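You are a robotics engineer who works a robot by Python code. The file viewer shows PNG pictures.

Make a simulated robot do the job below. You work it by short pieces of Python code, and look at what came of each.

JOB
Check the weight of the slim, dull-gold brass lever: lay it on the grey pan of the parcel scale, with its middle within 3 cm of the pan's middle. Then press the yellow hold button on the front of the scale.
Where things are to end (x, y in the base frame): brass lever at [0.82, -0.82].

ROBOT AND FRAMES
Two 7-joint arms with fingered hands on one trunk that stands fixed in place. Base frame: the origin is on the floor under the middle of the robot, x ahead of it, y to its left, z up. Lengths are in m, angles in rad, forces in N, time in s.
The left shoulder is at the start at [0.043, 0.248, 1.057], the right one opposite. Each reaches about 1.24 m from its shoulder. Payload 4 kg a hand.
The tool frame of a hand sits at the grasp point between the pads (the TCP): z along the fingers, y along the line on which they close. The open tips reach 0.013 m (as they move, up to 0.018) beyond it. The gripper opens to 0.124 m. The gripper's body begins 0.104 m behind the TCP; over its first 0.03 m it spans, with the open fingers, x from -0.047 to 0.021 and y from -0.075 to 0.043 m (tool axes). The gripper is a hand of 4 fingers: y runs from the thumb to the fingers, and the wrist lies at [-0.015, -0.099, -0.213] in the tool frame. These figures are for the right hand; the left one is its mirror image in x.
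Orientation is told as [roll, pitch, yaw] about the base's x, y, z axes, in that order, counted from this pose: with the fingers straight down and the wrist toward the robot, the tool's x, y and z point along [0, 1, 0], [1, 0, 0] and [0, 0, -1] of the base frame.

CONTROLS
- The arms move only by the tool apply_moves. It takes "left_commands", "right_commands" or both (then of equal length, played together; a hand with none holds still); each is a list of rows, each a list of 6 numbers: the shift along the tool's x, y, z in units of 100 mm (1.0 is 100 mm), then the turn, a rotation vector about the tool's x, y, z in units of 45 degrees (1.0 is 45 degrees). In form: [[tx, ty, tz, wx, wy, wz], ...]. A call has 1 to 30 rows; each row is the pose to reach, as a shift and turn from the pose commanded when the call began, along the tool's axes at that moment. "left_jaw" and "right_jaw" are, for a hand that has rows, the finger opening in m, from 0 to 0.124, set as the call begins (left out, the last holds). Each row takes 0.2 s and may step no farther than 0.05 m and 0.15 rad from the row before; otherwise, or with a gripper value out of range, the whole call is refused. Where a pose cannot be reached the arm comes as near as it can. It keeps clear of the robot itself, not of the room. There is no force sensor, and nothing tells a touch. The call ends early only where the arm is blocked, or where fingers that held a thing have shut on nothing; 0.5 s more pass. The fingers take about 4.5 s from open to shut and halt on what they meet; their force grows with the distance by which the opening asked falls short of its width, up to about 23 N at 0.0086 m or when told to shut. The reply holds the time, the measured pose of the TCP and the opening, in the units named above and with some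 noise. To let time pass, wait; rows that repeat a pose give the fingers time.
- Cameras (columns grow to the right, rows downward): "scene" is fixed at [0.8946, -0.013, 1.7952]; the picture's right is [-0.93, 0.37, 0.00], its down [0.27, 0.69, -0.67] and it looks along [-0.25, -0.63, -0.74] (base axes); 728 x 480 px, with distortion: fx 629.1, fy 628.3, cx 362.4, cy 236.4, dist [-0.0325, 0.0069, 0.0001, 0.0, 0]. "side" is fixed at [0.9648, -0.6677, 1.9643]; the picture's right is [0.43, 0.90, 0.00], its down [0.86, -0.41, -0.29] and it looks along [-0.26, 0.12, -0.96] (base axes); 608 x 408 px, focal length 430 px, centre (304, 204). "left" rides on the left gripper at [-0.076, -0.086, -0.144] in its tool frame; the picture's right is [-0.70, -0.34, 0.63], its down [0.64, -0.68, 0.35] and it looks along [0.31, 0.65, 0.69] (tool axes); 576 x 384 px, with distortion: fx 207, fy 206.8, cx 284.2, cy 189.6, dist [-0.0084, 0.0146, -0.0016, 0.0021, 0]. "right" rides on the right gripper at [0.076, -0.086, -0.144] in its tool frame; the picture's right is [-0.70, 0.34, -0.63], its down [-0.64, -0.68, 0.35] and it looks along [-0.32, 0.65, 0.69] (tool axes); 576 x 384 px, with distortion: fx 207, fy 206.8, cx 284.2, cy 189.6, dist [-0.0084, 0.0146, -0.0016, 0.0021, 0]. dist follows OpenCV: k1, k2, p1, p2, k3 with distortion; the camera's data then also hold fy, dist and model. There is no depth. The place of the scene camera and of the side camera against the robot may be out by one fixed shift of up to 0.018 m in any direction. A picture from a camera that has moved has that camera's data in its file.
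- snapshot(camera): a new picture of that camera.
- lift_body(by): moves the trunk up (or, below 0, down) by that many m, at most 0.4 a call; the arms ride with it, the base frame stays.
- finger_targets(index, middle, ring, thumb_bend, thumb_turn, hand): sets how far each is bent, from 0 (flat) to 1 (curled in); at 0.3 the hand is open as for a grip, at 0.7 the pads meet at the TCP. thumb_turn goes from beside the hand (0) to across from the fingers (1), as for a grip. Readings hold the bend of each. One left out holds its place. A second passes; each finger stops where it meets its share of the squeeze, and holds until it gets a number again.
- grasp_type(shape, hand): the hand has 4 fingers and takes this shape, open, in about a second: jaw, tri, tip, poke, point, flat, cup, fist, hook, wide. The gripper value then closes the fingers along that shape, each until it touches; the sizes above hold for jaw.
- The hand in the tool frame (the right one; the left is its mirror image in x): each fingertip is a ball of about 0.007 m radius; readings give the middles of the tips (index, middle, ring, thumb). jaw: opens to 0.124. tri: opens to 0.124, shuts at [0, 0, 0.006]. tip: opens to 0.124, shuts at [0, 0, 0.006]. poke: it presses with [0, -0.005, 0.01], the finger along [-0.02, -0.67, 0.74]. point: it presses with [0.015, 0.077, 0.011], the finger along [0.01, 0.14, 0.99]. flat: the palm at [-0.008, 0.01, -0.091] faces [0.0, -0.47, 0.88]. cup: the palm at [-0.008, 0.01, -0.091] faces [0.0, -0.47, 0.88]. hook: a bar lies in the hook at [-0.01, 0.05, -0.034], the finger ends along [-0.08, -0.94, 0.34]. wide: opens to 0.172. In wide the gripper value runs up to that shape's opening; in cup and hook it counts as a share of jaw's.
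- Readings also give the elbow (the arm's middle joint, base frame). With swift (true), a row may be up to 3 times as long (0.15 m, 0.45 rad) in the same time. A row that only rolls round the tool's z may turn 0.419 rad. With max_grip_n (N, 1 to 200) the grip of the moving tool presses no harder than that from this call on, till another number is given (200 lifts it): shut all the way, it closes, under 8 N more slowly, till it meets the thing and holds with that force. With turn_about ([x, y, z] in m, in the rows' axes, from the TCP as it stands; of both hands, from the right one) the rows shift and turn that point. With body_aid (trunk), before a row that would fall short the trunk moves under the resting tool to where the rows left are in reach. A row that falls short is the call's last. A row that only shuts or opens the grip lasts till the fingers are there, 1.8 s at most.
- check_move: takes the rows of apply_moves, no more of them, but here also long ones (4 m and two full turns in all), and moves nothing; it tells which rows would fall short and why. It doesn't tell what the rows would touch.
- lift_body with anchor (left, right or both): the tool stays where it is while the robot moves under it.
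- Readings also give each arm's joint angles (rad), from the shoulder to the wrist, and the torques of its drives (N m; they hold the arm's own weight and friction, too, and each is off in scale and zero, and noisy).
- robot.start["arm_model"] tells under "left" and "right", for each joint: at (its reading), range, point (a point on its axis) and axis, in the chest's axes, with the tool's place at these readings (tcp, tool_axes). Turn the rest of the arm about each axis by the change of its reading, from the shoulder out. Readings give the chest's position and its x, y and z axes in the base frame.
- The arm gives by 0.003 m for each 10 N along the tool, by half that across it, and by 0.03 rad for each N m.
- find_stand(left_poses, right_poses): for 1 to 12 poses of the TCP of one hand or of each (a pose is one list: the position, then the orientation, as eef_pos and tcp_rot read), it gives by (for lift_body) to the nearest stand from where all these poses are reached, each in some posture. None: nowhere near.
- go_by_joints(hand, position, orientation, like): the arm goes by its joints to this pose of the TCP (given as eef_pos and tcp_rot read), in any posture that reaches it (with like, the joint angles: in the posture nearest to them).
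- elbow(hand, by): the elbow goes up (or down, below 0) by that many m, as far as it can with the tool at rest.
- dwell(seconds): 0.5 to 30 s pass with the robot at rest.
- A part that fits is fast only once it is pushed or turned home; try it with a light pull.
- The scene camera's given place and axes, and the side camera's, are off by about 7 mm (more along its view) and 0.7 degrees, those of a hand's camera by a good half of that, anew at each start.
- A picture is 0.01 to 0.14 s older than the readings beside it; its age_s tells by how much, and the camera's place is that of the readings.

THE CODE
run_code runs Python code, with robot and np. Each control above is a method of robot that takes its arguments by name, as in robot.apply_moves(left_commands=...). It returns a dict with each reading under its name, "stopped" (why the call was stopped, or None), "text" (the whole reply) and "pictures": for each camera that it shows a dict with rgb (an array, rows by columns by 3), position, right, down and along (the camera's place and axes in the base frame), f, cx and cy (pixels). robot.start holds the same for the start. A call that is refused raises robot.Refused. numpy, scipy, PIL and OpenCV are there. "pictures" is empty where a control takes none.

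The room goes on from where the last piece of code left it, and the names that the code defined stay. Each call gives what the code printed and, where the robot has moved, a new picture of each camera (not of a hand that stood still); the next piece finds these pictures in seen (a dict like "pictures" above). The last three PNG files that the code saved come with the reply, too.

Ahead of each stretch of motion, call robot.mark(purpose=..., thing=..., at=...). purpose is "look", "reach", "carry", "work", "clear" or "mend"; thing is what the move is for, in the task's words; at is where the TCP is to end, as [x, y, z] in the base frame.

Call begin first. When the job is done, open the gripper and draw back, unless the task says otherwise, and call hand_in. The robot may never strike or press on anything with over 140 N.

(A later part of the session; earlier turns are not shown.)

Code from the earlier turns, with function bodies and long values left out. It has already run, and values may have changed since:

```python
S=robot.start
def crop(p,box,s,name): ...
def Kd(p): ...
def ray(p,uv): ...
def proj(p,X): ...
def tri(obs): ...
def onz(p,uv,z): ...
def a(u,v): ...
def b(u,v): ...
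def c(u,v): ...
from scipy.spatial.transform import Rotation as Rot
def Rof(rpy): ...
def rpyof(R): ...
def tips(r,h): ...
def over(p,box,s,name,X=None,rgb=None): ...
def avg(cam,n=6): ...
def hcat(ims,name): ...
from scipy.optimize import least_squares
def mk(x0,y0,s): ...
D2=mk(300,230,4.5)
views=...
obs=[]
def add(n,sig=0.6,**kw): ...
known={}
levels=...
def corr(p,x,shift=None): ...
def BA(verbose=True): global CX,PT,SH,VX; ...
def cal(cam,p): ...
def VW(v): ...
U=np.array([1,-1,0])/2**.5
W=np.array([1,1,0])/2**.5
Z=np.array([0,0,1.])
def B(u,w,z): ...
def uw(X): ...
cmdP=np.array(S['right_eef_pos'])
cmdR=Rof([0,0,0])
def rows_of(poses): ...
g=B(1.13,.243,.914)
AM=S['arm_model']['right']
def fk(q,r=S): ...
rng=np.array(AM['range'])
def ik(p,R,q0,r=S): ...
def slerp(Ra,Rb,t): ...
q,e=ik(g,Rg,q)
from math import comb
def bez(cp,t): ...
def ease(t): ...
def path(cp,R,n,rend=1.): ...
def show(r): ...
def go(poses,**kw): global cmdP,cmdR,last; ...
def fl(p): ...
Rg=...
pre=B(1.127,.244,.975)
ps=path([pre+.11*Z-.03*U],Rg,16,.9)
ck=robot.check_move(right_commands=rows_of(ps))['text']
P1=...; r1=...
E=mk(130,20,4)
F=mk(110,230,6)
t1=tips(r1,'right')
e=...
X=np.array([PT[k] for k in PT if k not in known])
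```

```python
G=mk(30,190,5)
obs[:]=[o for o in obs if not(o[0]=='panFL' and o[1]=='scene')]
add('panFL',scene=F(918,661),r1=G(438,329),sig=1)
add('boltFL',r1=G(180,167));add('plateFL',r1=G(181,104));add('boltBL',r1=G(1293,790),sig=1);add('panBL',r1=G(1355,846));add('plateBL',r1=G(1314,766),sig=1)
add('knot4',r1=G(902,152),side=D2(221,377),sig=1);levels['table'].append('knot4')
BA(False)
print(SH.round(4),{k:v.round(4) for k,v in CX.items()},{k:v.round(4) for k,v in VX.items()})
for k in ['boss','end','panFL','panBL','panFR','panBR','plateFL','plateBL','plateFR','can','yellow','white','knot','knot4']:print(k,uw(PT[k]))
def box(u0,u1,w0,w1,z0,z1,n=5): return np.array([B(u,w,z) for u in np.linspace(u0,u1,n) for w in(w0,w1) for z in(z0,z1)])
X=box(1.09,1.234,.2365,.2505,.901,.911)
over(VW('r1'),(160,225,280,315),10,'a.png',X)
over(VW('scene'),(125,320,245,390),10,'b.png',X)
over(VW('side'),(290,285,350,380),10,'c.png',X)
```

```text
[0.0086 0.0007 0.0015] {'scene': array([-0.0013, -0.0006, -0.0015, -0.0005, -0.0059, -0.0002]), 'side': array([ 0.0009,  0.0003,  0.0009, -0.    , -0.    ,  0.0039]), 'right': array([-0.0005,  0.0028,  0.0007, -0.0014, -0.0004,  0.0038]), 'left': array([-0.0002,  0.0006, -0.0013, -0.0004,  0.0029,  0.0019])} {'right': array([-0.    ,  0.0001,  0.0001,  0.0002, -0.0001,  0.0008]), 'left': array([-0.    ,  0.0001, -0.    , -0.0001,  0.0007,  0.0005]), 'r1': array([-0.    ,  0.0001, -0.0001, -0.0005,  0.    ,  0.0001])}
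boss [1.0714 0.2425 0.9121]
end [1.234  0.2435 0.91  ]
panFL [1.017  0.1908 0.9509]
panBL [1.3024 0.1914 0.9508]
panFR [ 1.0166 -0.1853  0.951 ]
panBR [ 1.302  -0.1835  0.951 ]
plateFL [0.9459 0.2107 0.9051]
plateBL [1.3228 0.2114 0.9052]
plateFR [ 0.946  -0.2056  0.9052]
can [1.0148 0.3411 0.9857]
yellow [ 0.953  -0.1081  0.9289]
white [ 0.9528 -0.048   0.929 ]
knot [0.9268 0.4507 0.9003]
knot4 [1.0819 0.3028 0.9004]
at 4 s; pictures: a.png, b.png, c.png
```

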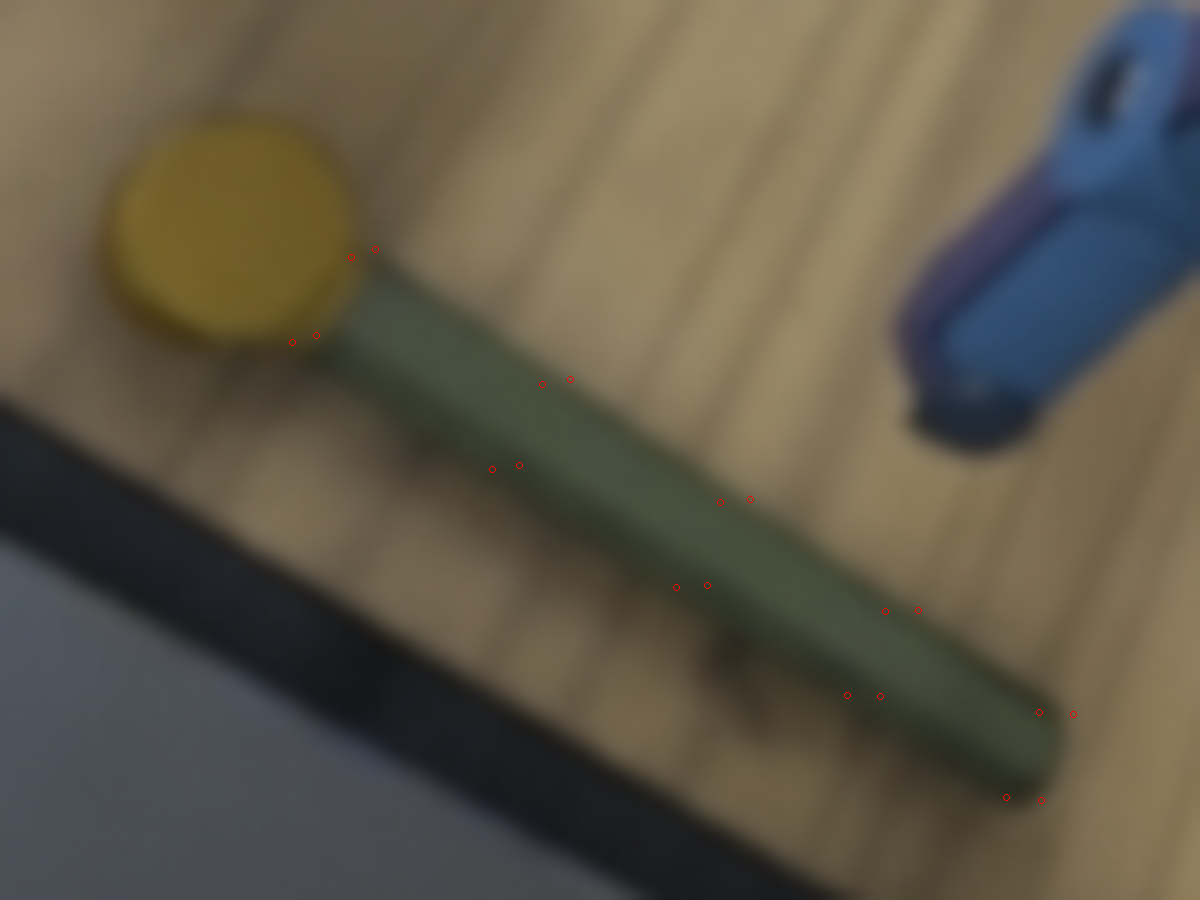

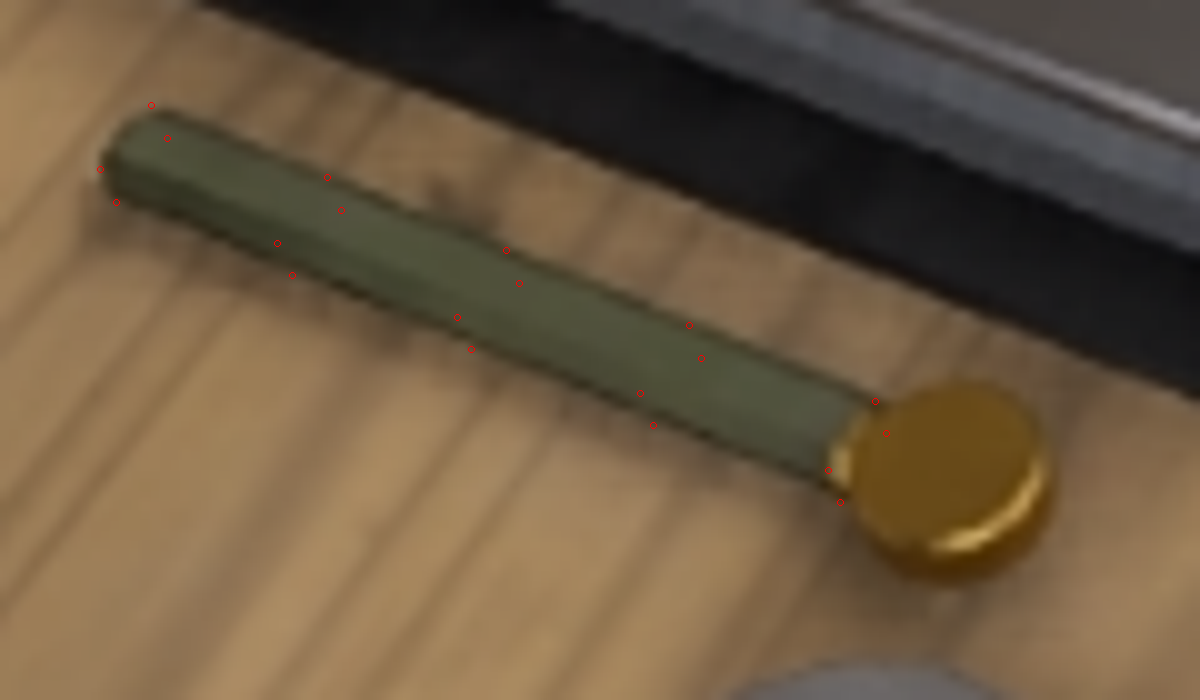

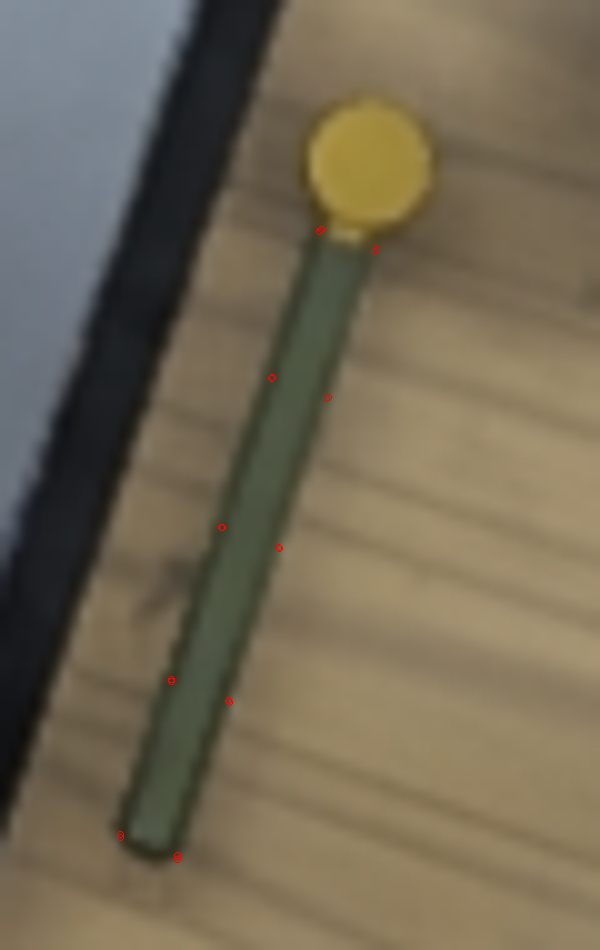

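```python
Rg=Rof([-.03,.065,np.pi/4+.005])
g=B(1.128,.2442,.9155)
ps=path([B(1.122,.2442,1.02),g+.05*Z,g],Rg,10,.8)
ck=robot.check_move(right_commands=rows_of(ps+[(g+.075*Z-.005*U,Rg),(B(1.143,.003,1.0),Rg),(B(1.143,.003,.966),Rg)]))['text'];print(ck)
if ck.startswith('every'):
    robot.mark(purpose='reach',thing='brass lever',at=fl(g))
    r2=go(ps,right_jaw=.03)
    P2={k:avg(k) for k in ['scene','side','right']}
    X=np.vstack([tips(r2,'right'),[PT[k] for k in PT if k not in known],box(1.09,1.234,.2365,.2505,.901,.911)])
    over(cal('right',P2['right']),(160,110,380,330),5,'a.png',X)
    over(cal('scene',P2['scene']),(125,300,245,400),9,'b.png',X)
```

```text
every row is in reach
right fingertips at the last pose, as now bent (base frame): [[0.821, -0.783, 0.962], [0.833, -0.795, 0.962], [0.845, -0.805, 0.968], [0.792, -0.823, 0.963]]
stopped None clock 6.8 tcp [1.1279 0.2436 0.9167] cmd [1.128  0.2442 0.9155] rot [-0.03, 0.062, 0.789] [-0.03   0.065  0.79 ]
right_opening 0.0316
right_bend [0.6, 0.6, 0.6, 0.6, 1.0]
right_fingertips [[0.0081, 0.0229, 0.004], [-0.0089, 0.0211, 0.0052], [-0.0256, 0.0224, -0.0005], [0.0, -0.0227, 0.0067]]
right_joint angles [1.555, 0.651, -0.586, 0.621, 1.215, -1.56, -0.976]
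right_joint torques [55.22, 5.75, 8.58, 8.52, 0.41, 0.47, 0.05]
right_elbow [0.4688, -0.5446, 1.0123]
chest position [0.0105, -0.003, 1.0618]
tips uw [[1.1198, 0.2662, 0.911], [1.1369, 0.2644, 0.9105], [1.1534, 0.2661, 0.9166], [1.1282, 0.2205, 0.9114]]
at 7 s; pictures: scene, right, side, a.png, b.png
```

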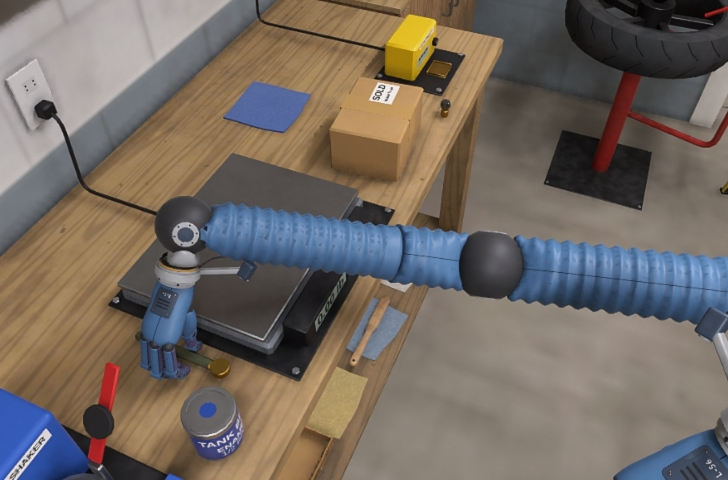

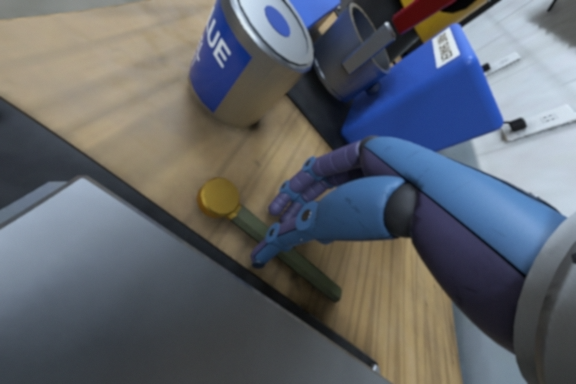

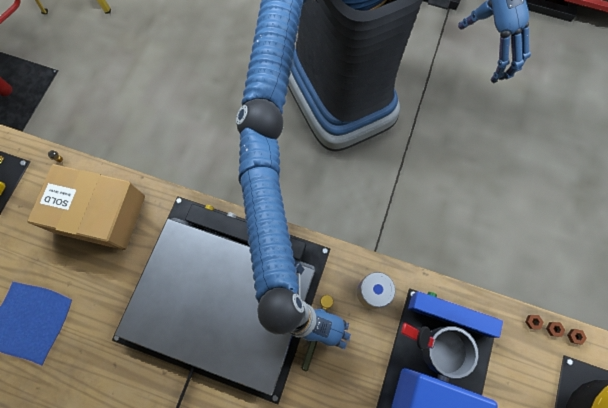

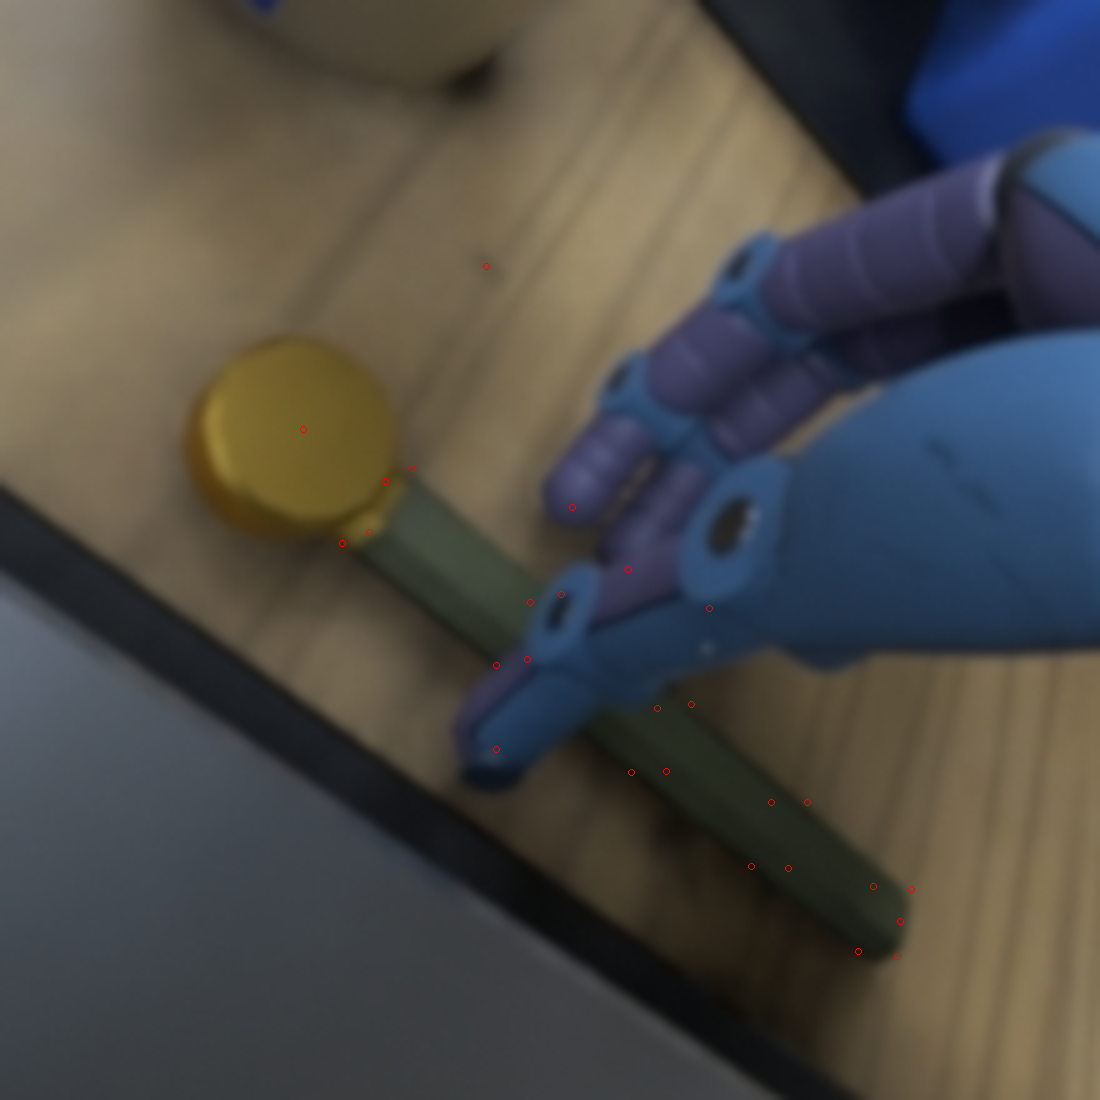

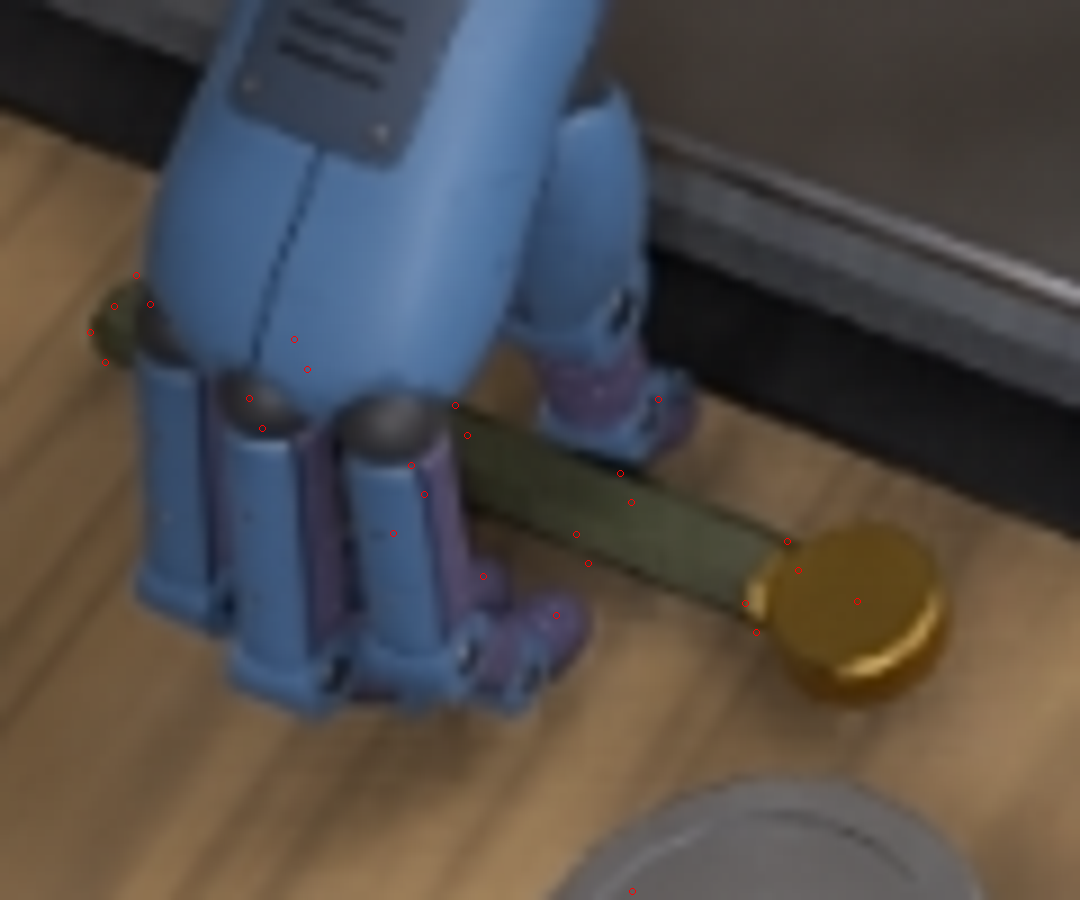

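```python
g=B(1.128,.2440,.912)
robot.mark(purpose='reach',thing='brass lever',at=fl(g))
r3=go([(g,Rg)]*4,right_jaw=0.0)
P3={k:avg(k) for k in ['scene','right']}
X=np.vstack([tips(r3,'right'),[PT[k] for k in PT if k not in known],box(1.09,1.234,.2365,.2505,.901,.911)])
over(cal('right',P3['right']),(160,110,380,330),5,'a.png',X)
over(cal('scene',P3['scene']),(125,300,245,400),9,'b.png',X)
```

```text
stopped None clock 8.1 tcp [1.1268 0.2457 0.9135] cmd [1.128 0.244 0.912] rot [-0.03, 0.062, 0.789] [-0.03   0.065  0.79 ]
right_opening 0.0153
right_bend [0.69, 0.69, 0.7, 0.61, 1.0]
right_fingertips [[0.0075, 0.0085, 0.0057], [-0.0093, 0.0083, 0.0053], [-0.0247, 0.0073, 0.0005], [0.0005, -0.0214, 0.0068]]
right_joint angles [1.553, 0.649, -0.585, 0.618, 1.215, -1.559, -0.977]
right_joint torques [53.48, 5.37, 8.33, 9.19, 0.18, 0.55, 0.02]
right_elbow [0.4695, -0.5478, 1.0116]
chest position [0.0104, -0.0028, 1.0618]
tips uw [[1.1194, 0.2538, 0.9071], [1.1362, 0.2537, 0.908], [1.1515, 0.2531, 0.9133], [1.1266, 0.2239, 0.908]]
at 8 s; pictures: scene, right, side, a.png, b.png
```

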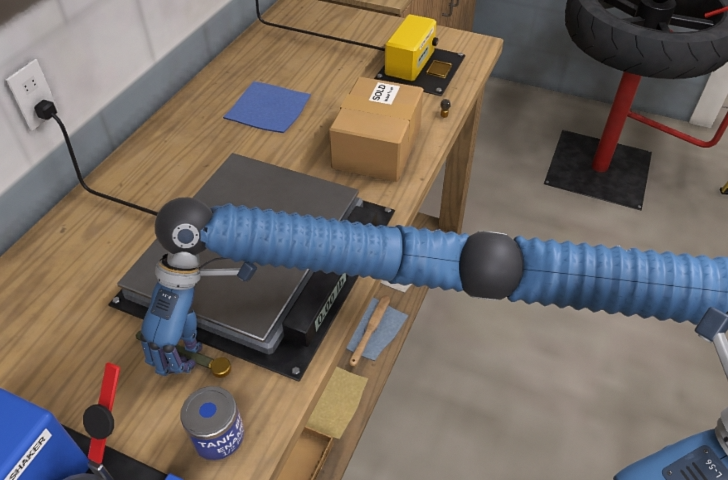

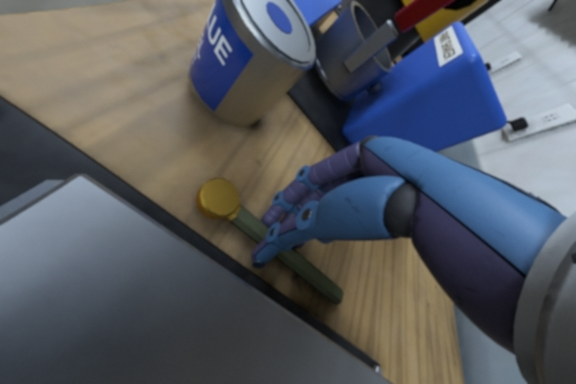

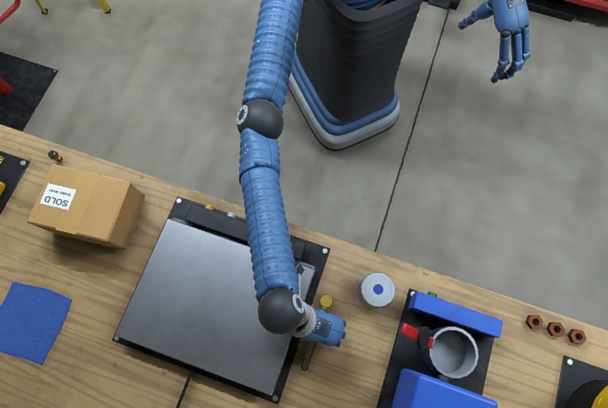

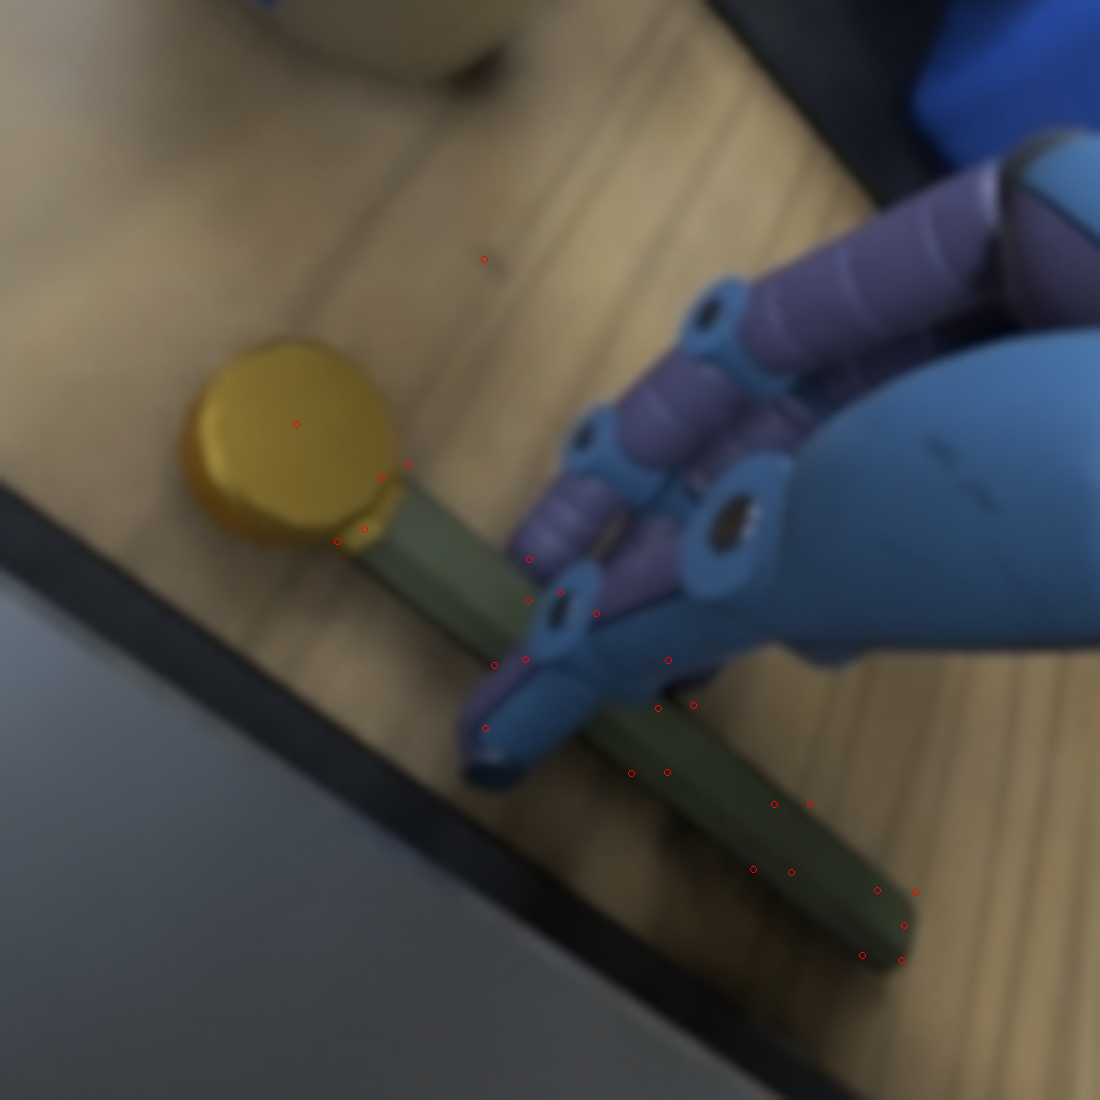

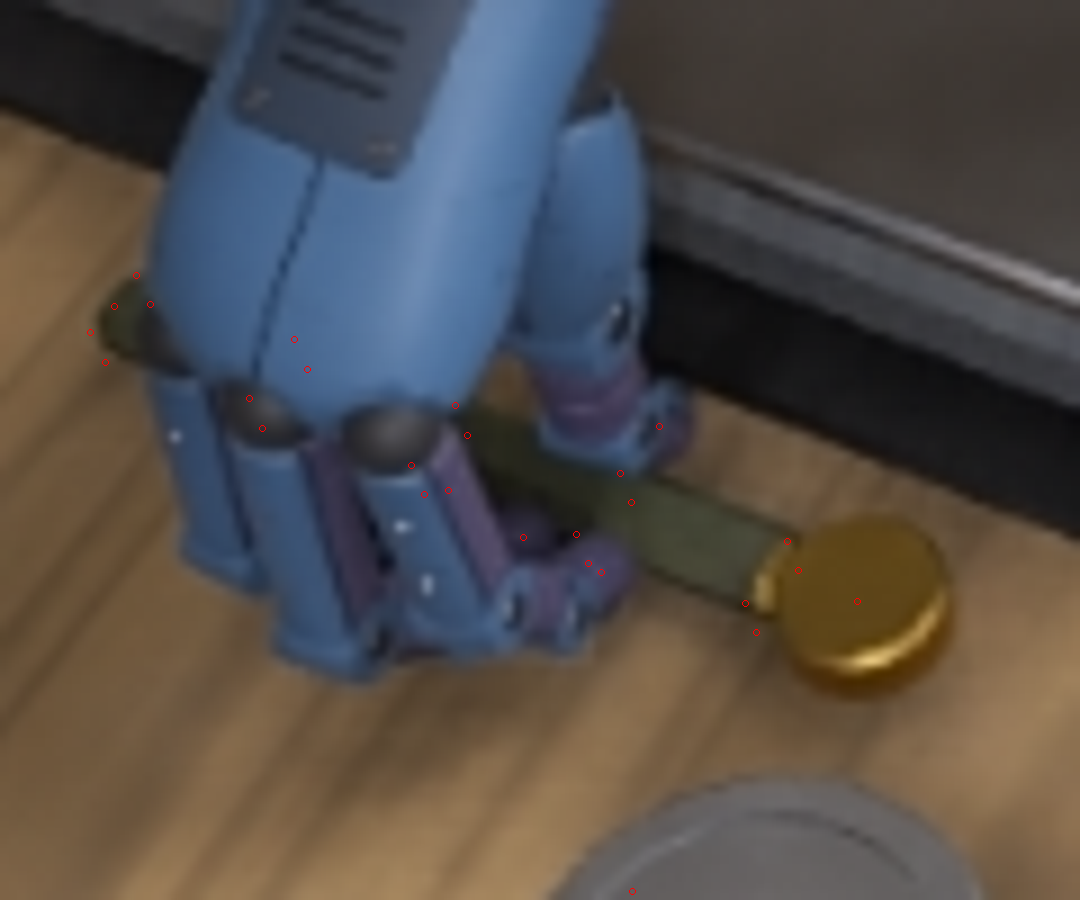

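```python
robot.mark(purpose='carry',thing='brass lever',at=fl(B(1.145,.005,.965)))
r4=go([(g+dz*Z,Rg) for dz in [.001,.002,.004,.008,.013]])
P4={k:avg(k) for k in ['scene','side','right']}
X=np.vstack([tips(r4,'right'),[PT[k] for k in PT if k not in known],box(1.09,1.234,.234,.248,.913,.923)])
over(cal('right',P4['right']),(160,110,380,330),5,'a.png',X)
over(cal('scene',P4['scene']),(125,300,245,400),9,'b.png',X)
```

```text
stopped None clock 9.5 tcp [1.1273 0.2456 0.9283] cmd [1.128 0.244 0.925] rot [-0.028, 0.062, 0.789] [-0.03   0.065  0.79 ]
right_opening 0.0119
right_bend [0.69, 0.69, 0.7, 0.63, 1.0]
right_fingertips [[0.0081, 0.0094, 0.005], [-0.01, 0.008, 0.0044], [-0.0248, 0.0056, 0.0003], [-0.0007, -0.017, 0.0061]]
right_joint angles [1.573, 0.648, -0.585, 0.609, 1.21, -1.571, -0.976]
right_joint torques [56.08, 4.31, 8.38, 8.8, 0.4, 0.75, 0.02]
right_elbow [0.4702, -0.5465, 1.0176]
chest position [0.0105, -0.0029, 1.0618]
tips uw [[1.1194, 0.2546, 0.9225], [1.1374, 0.2533, 0.9237], [1.1521, 0.2513, 0.9283], [1.1283, 0.2282, 0.9233]]
at 10 s; pictures: scene, right, side, a.png, b.png
```

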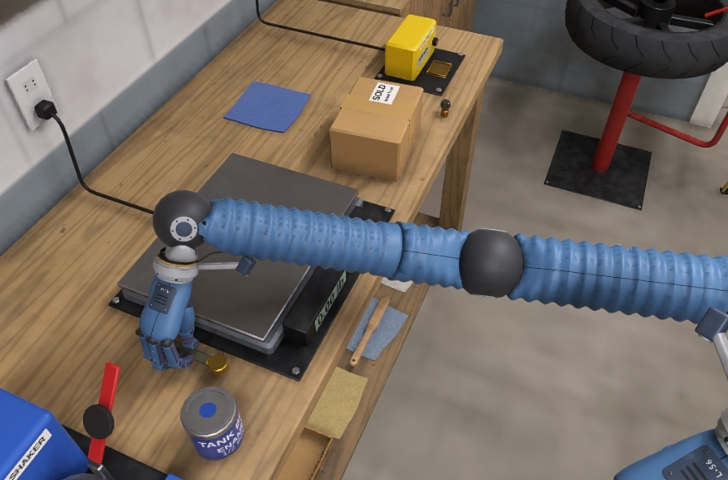

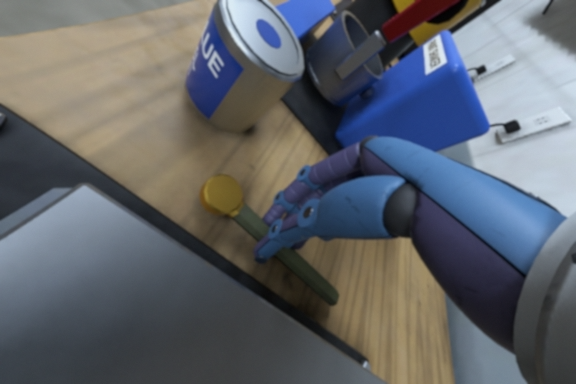

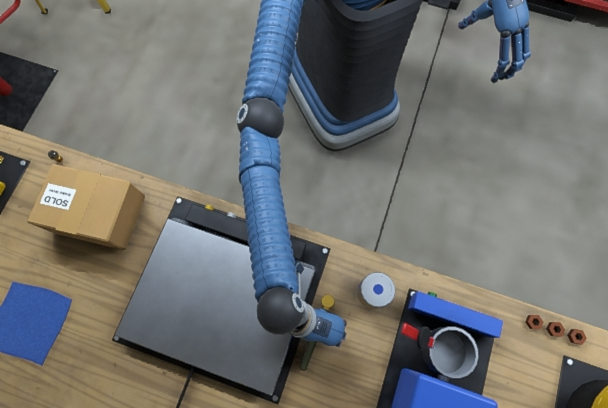

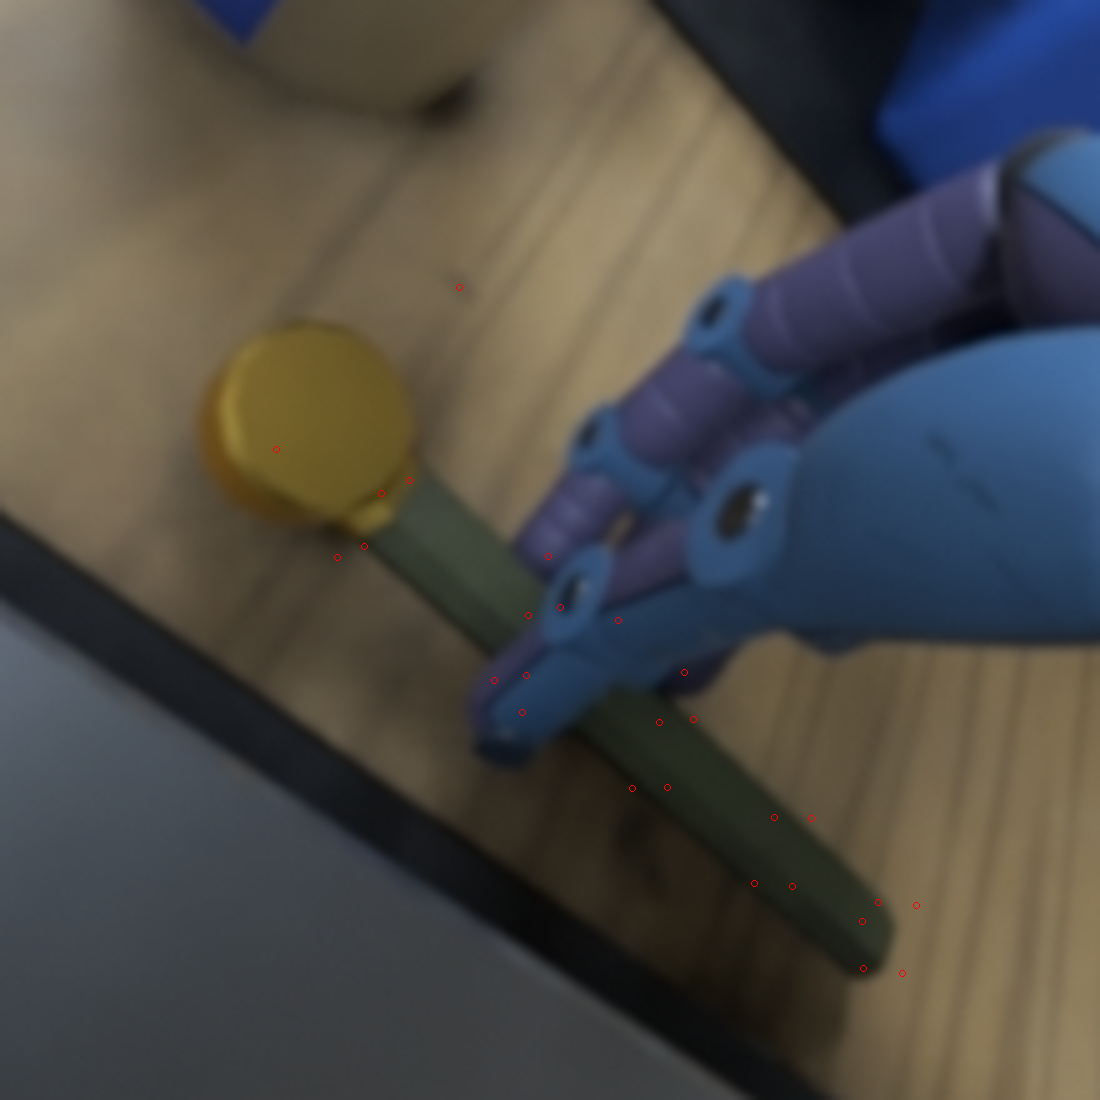

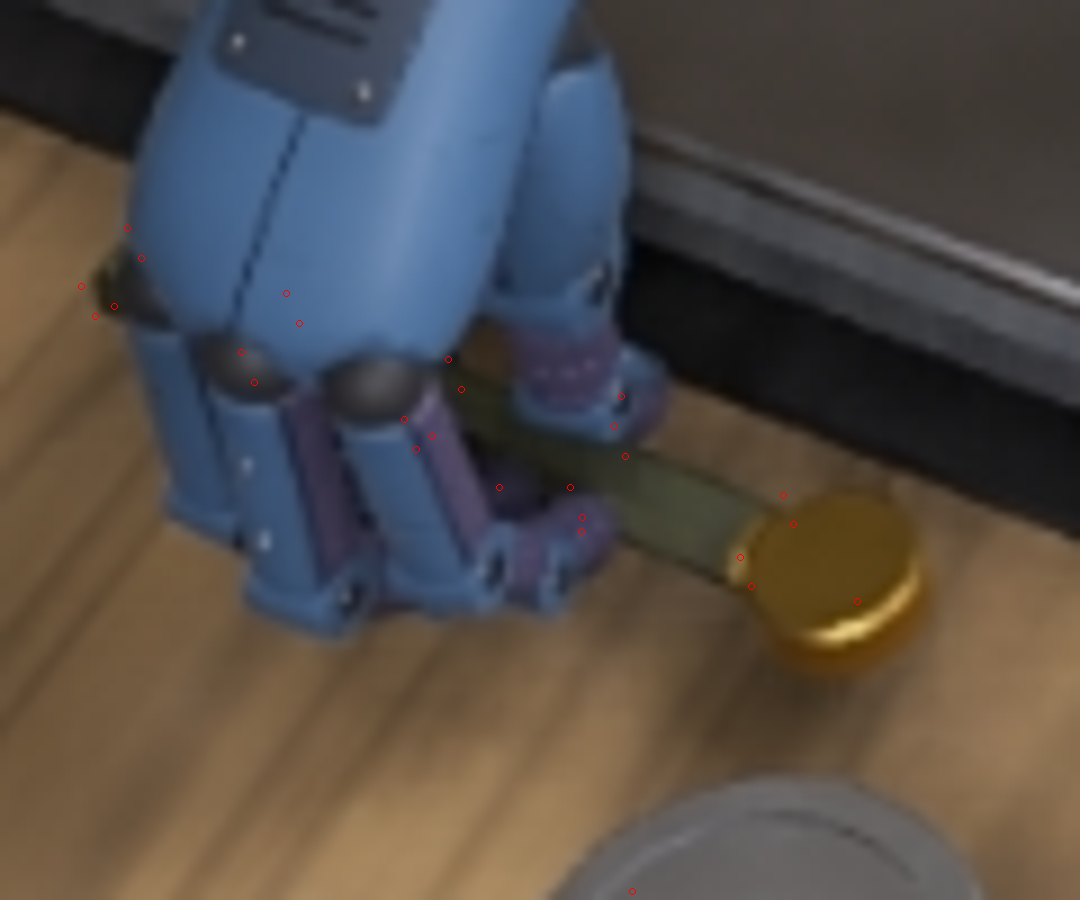

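```python
H=mk(160,110,5);J=mk(125,300,9)
Xb,e=tri([(cal('right',P4['right']),H(322,414)),(cal('scene',P4['scene']),J(836,566))]);print('boss',uw(Xb),e)
pl=B(1.1465,.0055,.9635)
ps=path([cmdP+.10*Z-.005*U,B(1.12,.22,1.04),B(1.1465,.02,1.03),pl+.05*Z,pl+.008*Z,pl],Rg,17)
print(uw([p for p,_ in ps]))
ck=robot.check_move(right_commands=rows_of(ps))['text'];print(ck)
if ck.startswith('every') and Xb[2]>.92:
    robot.mark(purpose='carry',thing='brass lever',at=fl(pl))
    r5=go(ps)
    P5={k:avg(k) for k in ['scene','side','right']}
    X=np.vstack([tips(r5,'right'),[PT[k] for k in PT if k not in known],box(1.109,1.253,-.004,.010,.952,.962)])
    over(cal('right',P5['right']),(160,110,380,330),5,'a.png',X)
    over(cal('scene',P5['scene']),(180,190,310,290),9,'b.png',X)
    over(cal('side',P5['side']),(160,245,280,365),8,'c.png',X)
```

```text
boss [1.0713 0.2447 0.9275] [0.0, 0.0]
[[1.1274 0.2438 0.9377]
 [1.1265 0.2423 0.9558]
 [1.1257 0.2372 0.9756]
 [1.1255 0.2258 0.9939]
 [1.1265 0.2057 1.0084]
 [1.1287 0.1768 1.018 ]
 [1.132  0.1414 1.0223]
 [1.1359 0.1042 1.0217]
 [1.1396 0.07   1.0171]
 [1.1426 0.0427 1.0094]
 [1.1446 0.0241 0.9999]
 [1.1458 0.0132 0.9899]
 [1.1463 0.008  0.9806]
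 [1.1465 0.0061 0.973 ]
 [1.1465 0.0056 0.9678]
 [1.1465 0.0055 0.9648]
 [1.1465 0.0055 0.9635]]
every row is in reach
right fingertips at the last pose, as now bent (base frame): [[0.814, -0.794, 0.96], [0.827, -0.807, 0.961], [0.836, -0.819, 0.966], [0.801, -0.819, 0.96]]
stopped stopped in row 4 (right hand): the held thing left the tool; the commanded pose is now the measured one clock 10.6 tcp [1.1257 0.2332 0.9847] cmd [1.1465 0.0055 0.9635] rot [-0.03, 0.062, 0.789] [-0.03   0.065  0.79 ]
right_opening 0.0
right_bend [0.71, 0.71, 0.71, 0.7, 1.0]
right_fingertips [[0.0073, 0.0039, 0.0052], [-0.0088, 0.0025, 0.0042], [-0.0248, 0.0042, 0.0002], [0.0001, -0.0081, 0.006]]
right_joint angles [1.644, 0.648, -0.583, 0.592, 1.189, -1.63, -0.967]
right_joint torques [55.72, 2.31, 6.57, 9.05, 0.28, 0.52, 0.04]
right_elbow [0.4693, -0.5475, 1.0514]
chest position [0.0101, -0.003, 1.0618]
tips uw [[1.1186, 0.2367, 0.9791], [1.1346, 0.2355, 0.9806], [1.1505, 0.2375, 0.985], [1.1258, 0.2247, 0.9792]]
clock: 10.6
left_eef_pos: [0.6244, -0.0988, 1.2067]
left_tcp_rot: [0.001, 0.002, 0.001]
left_opening: 0.1238
left_shape: jaw
left_bend: [0.3, 0.3, 0.3, 0.3, 0.98]
left_fingertips: [[-0.0083, 0.0693, 0.0051], [0.0087, 0.0686, 0.0053], [0.0262, 0.0702, -0.0001], [0.0006, -0.069, 0.0017]]
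left_joint angles: [1.963, 0.243, -1.065, 1.787, 1.223, -2.019, 1.36]
left_joint torques: [35.63, -0.71, 14.57, -4.01, -0.28, 0.05, 0.5]
left_elbow: [0.5391, 0.3421, 1.1955]
right_eef_pos: [0.9609, -0.6311, 0.9847]
right_tcp_rot: [-0.03, 0.062, 0.789]
right_opening: 0.0
right_shape: jaw
right_bend: [0.71, 0.71, 0.71, 0.7, 1.0]
right_fingertips: [[0.0073, 0.0039, 0.0052], [-0.0088, 0.0025, 0.0042], [-0.0248, 0.0042, 0.0002], [0.0001, -0.0081, 0.006]]
right_joint angles: [1.644, 0.648, -0.583, 0.592, 1.189, -1.63, -0.967]
right_joint torques: [55.72, 2.31, 6.57, 9.05, 0.28, 0.52, 0.04]
right_elbow: [0.4693, -0.5475, 1.0514]
right joints allow a turn about the tool's z of: [2.793, -0.175]
trunk travel left (down, up): [-0.221, 0.257]
chest position: [0.0101, -0.003, 1.0618]
chest axes: [[0.9864, 0.0007, -0.1642], [-0.0001, 1.0, 0.0033], [0.1642, -0.0032, 0.9864]]
stopped in row 4 (right hand): the held thing left the tool; the commanded pose is now the measured one
at 11 s; pictures: scene, right, side, a.png, b.png, c.png
```

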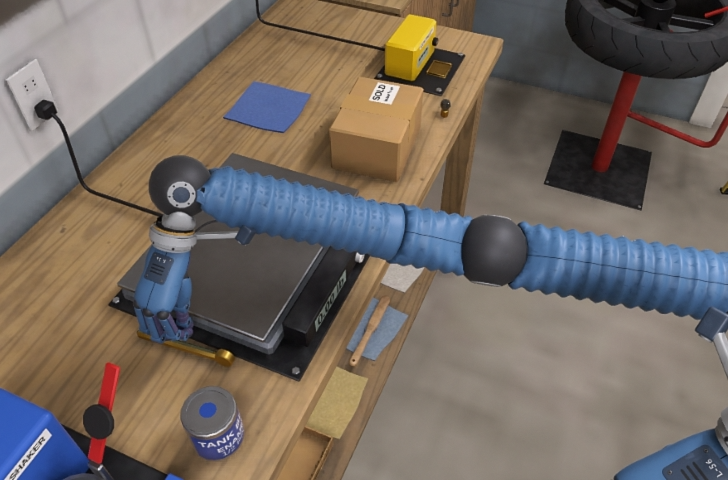

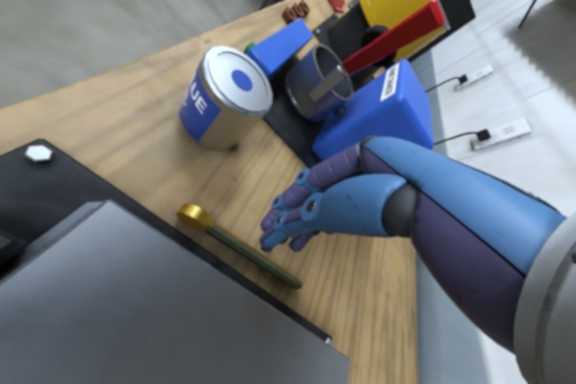

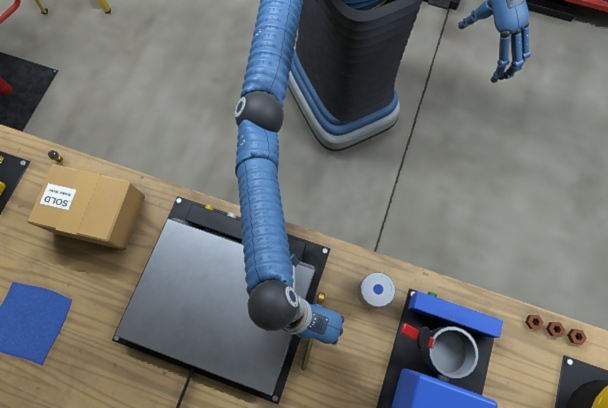

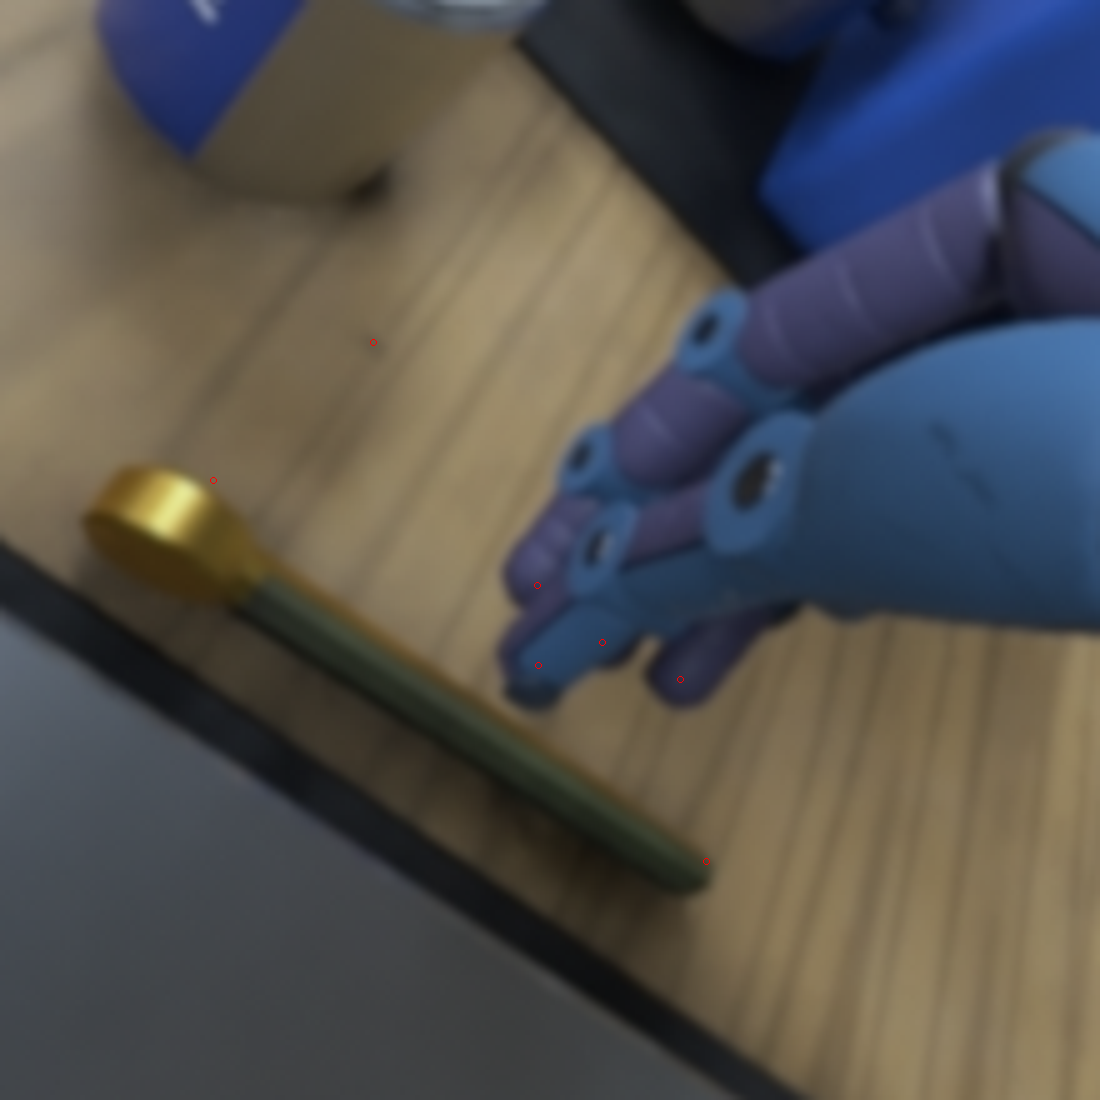

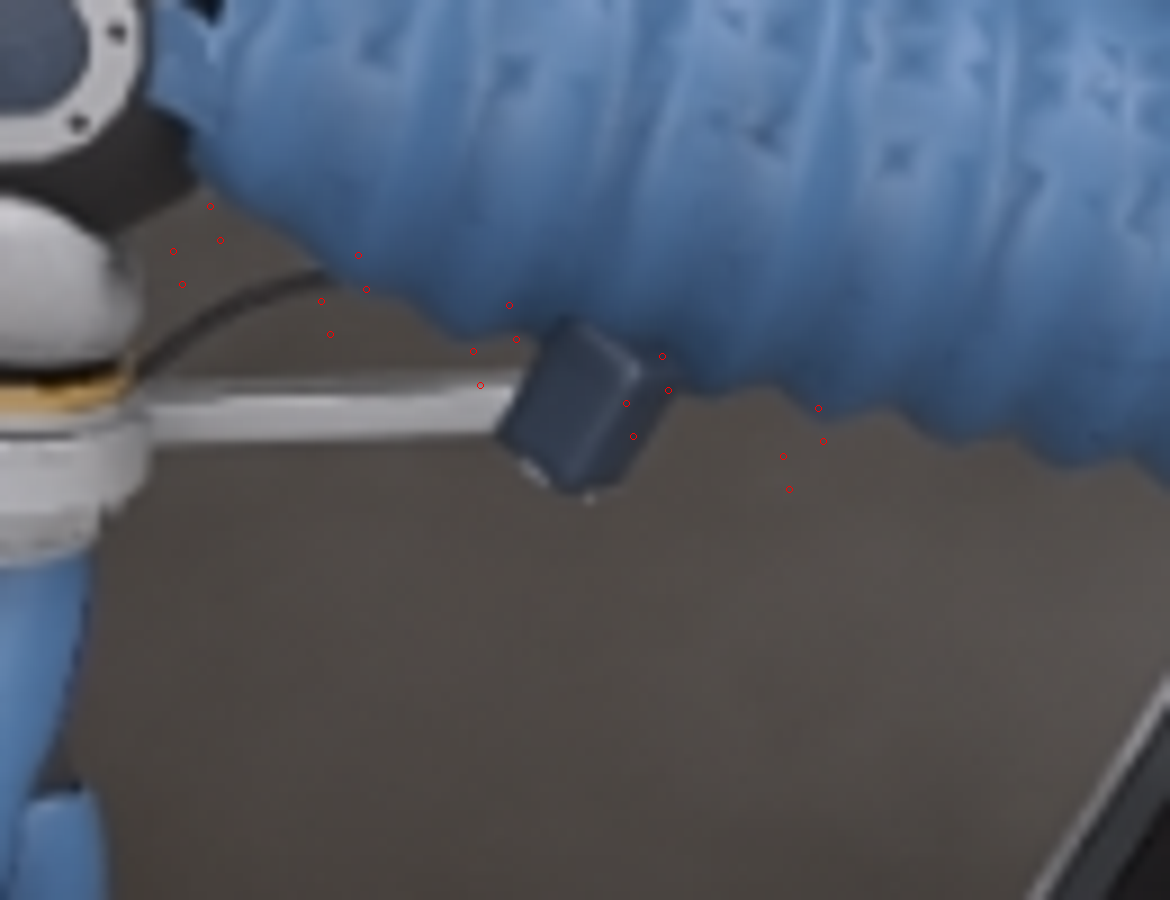

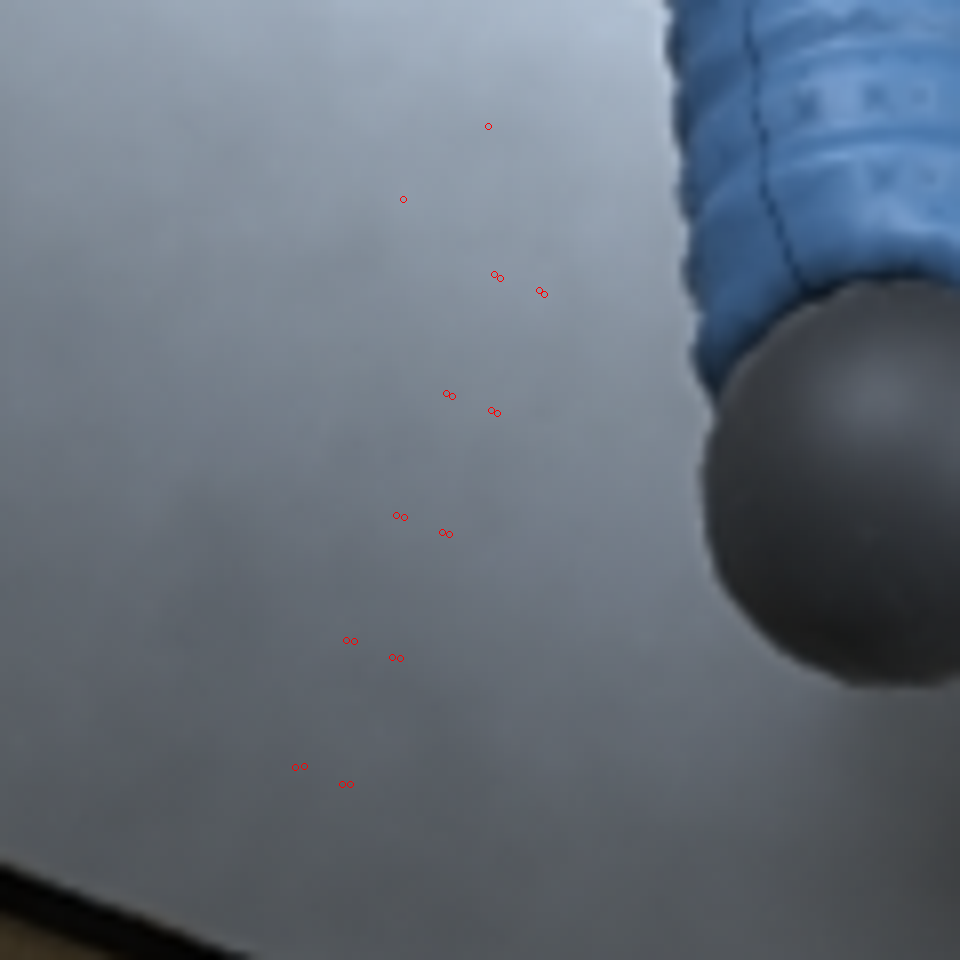

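```python
cmdP=np.array(r5['right_eef_pos']);cmdR=Rof(r5['right_tcp_rot'])
P6={k:avg(k,8) for k in ['scene','side','right']}
over(cal('right',P6['right']),(165,185,315,300),9,'a.png')
over(cal('scene',P6['scene']),(125,320,245,385),11,'b.png')
over(cal('side',P6['side']),(290,285,350,380),11,'c.png')
```

```text
at 11 s; pictures: a.png, b.png, c.png
```

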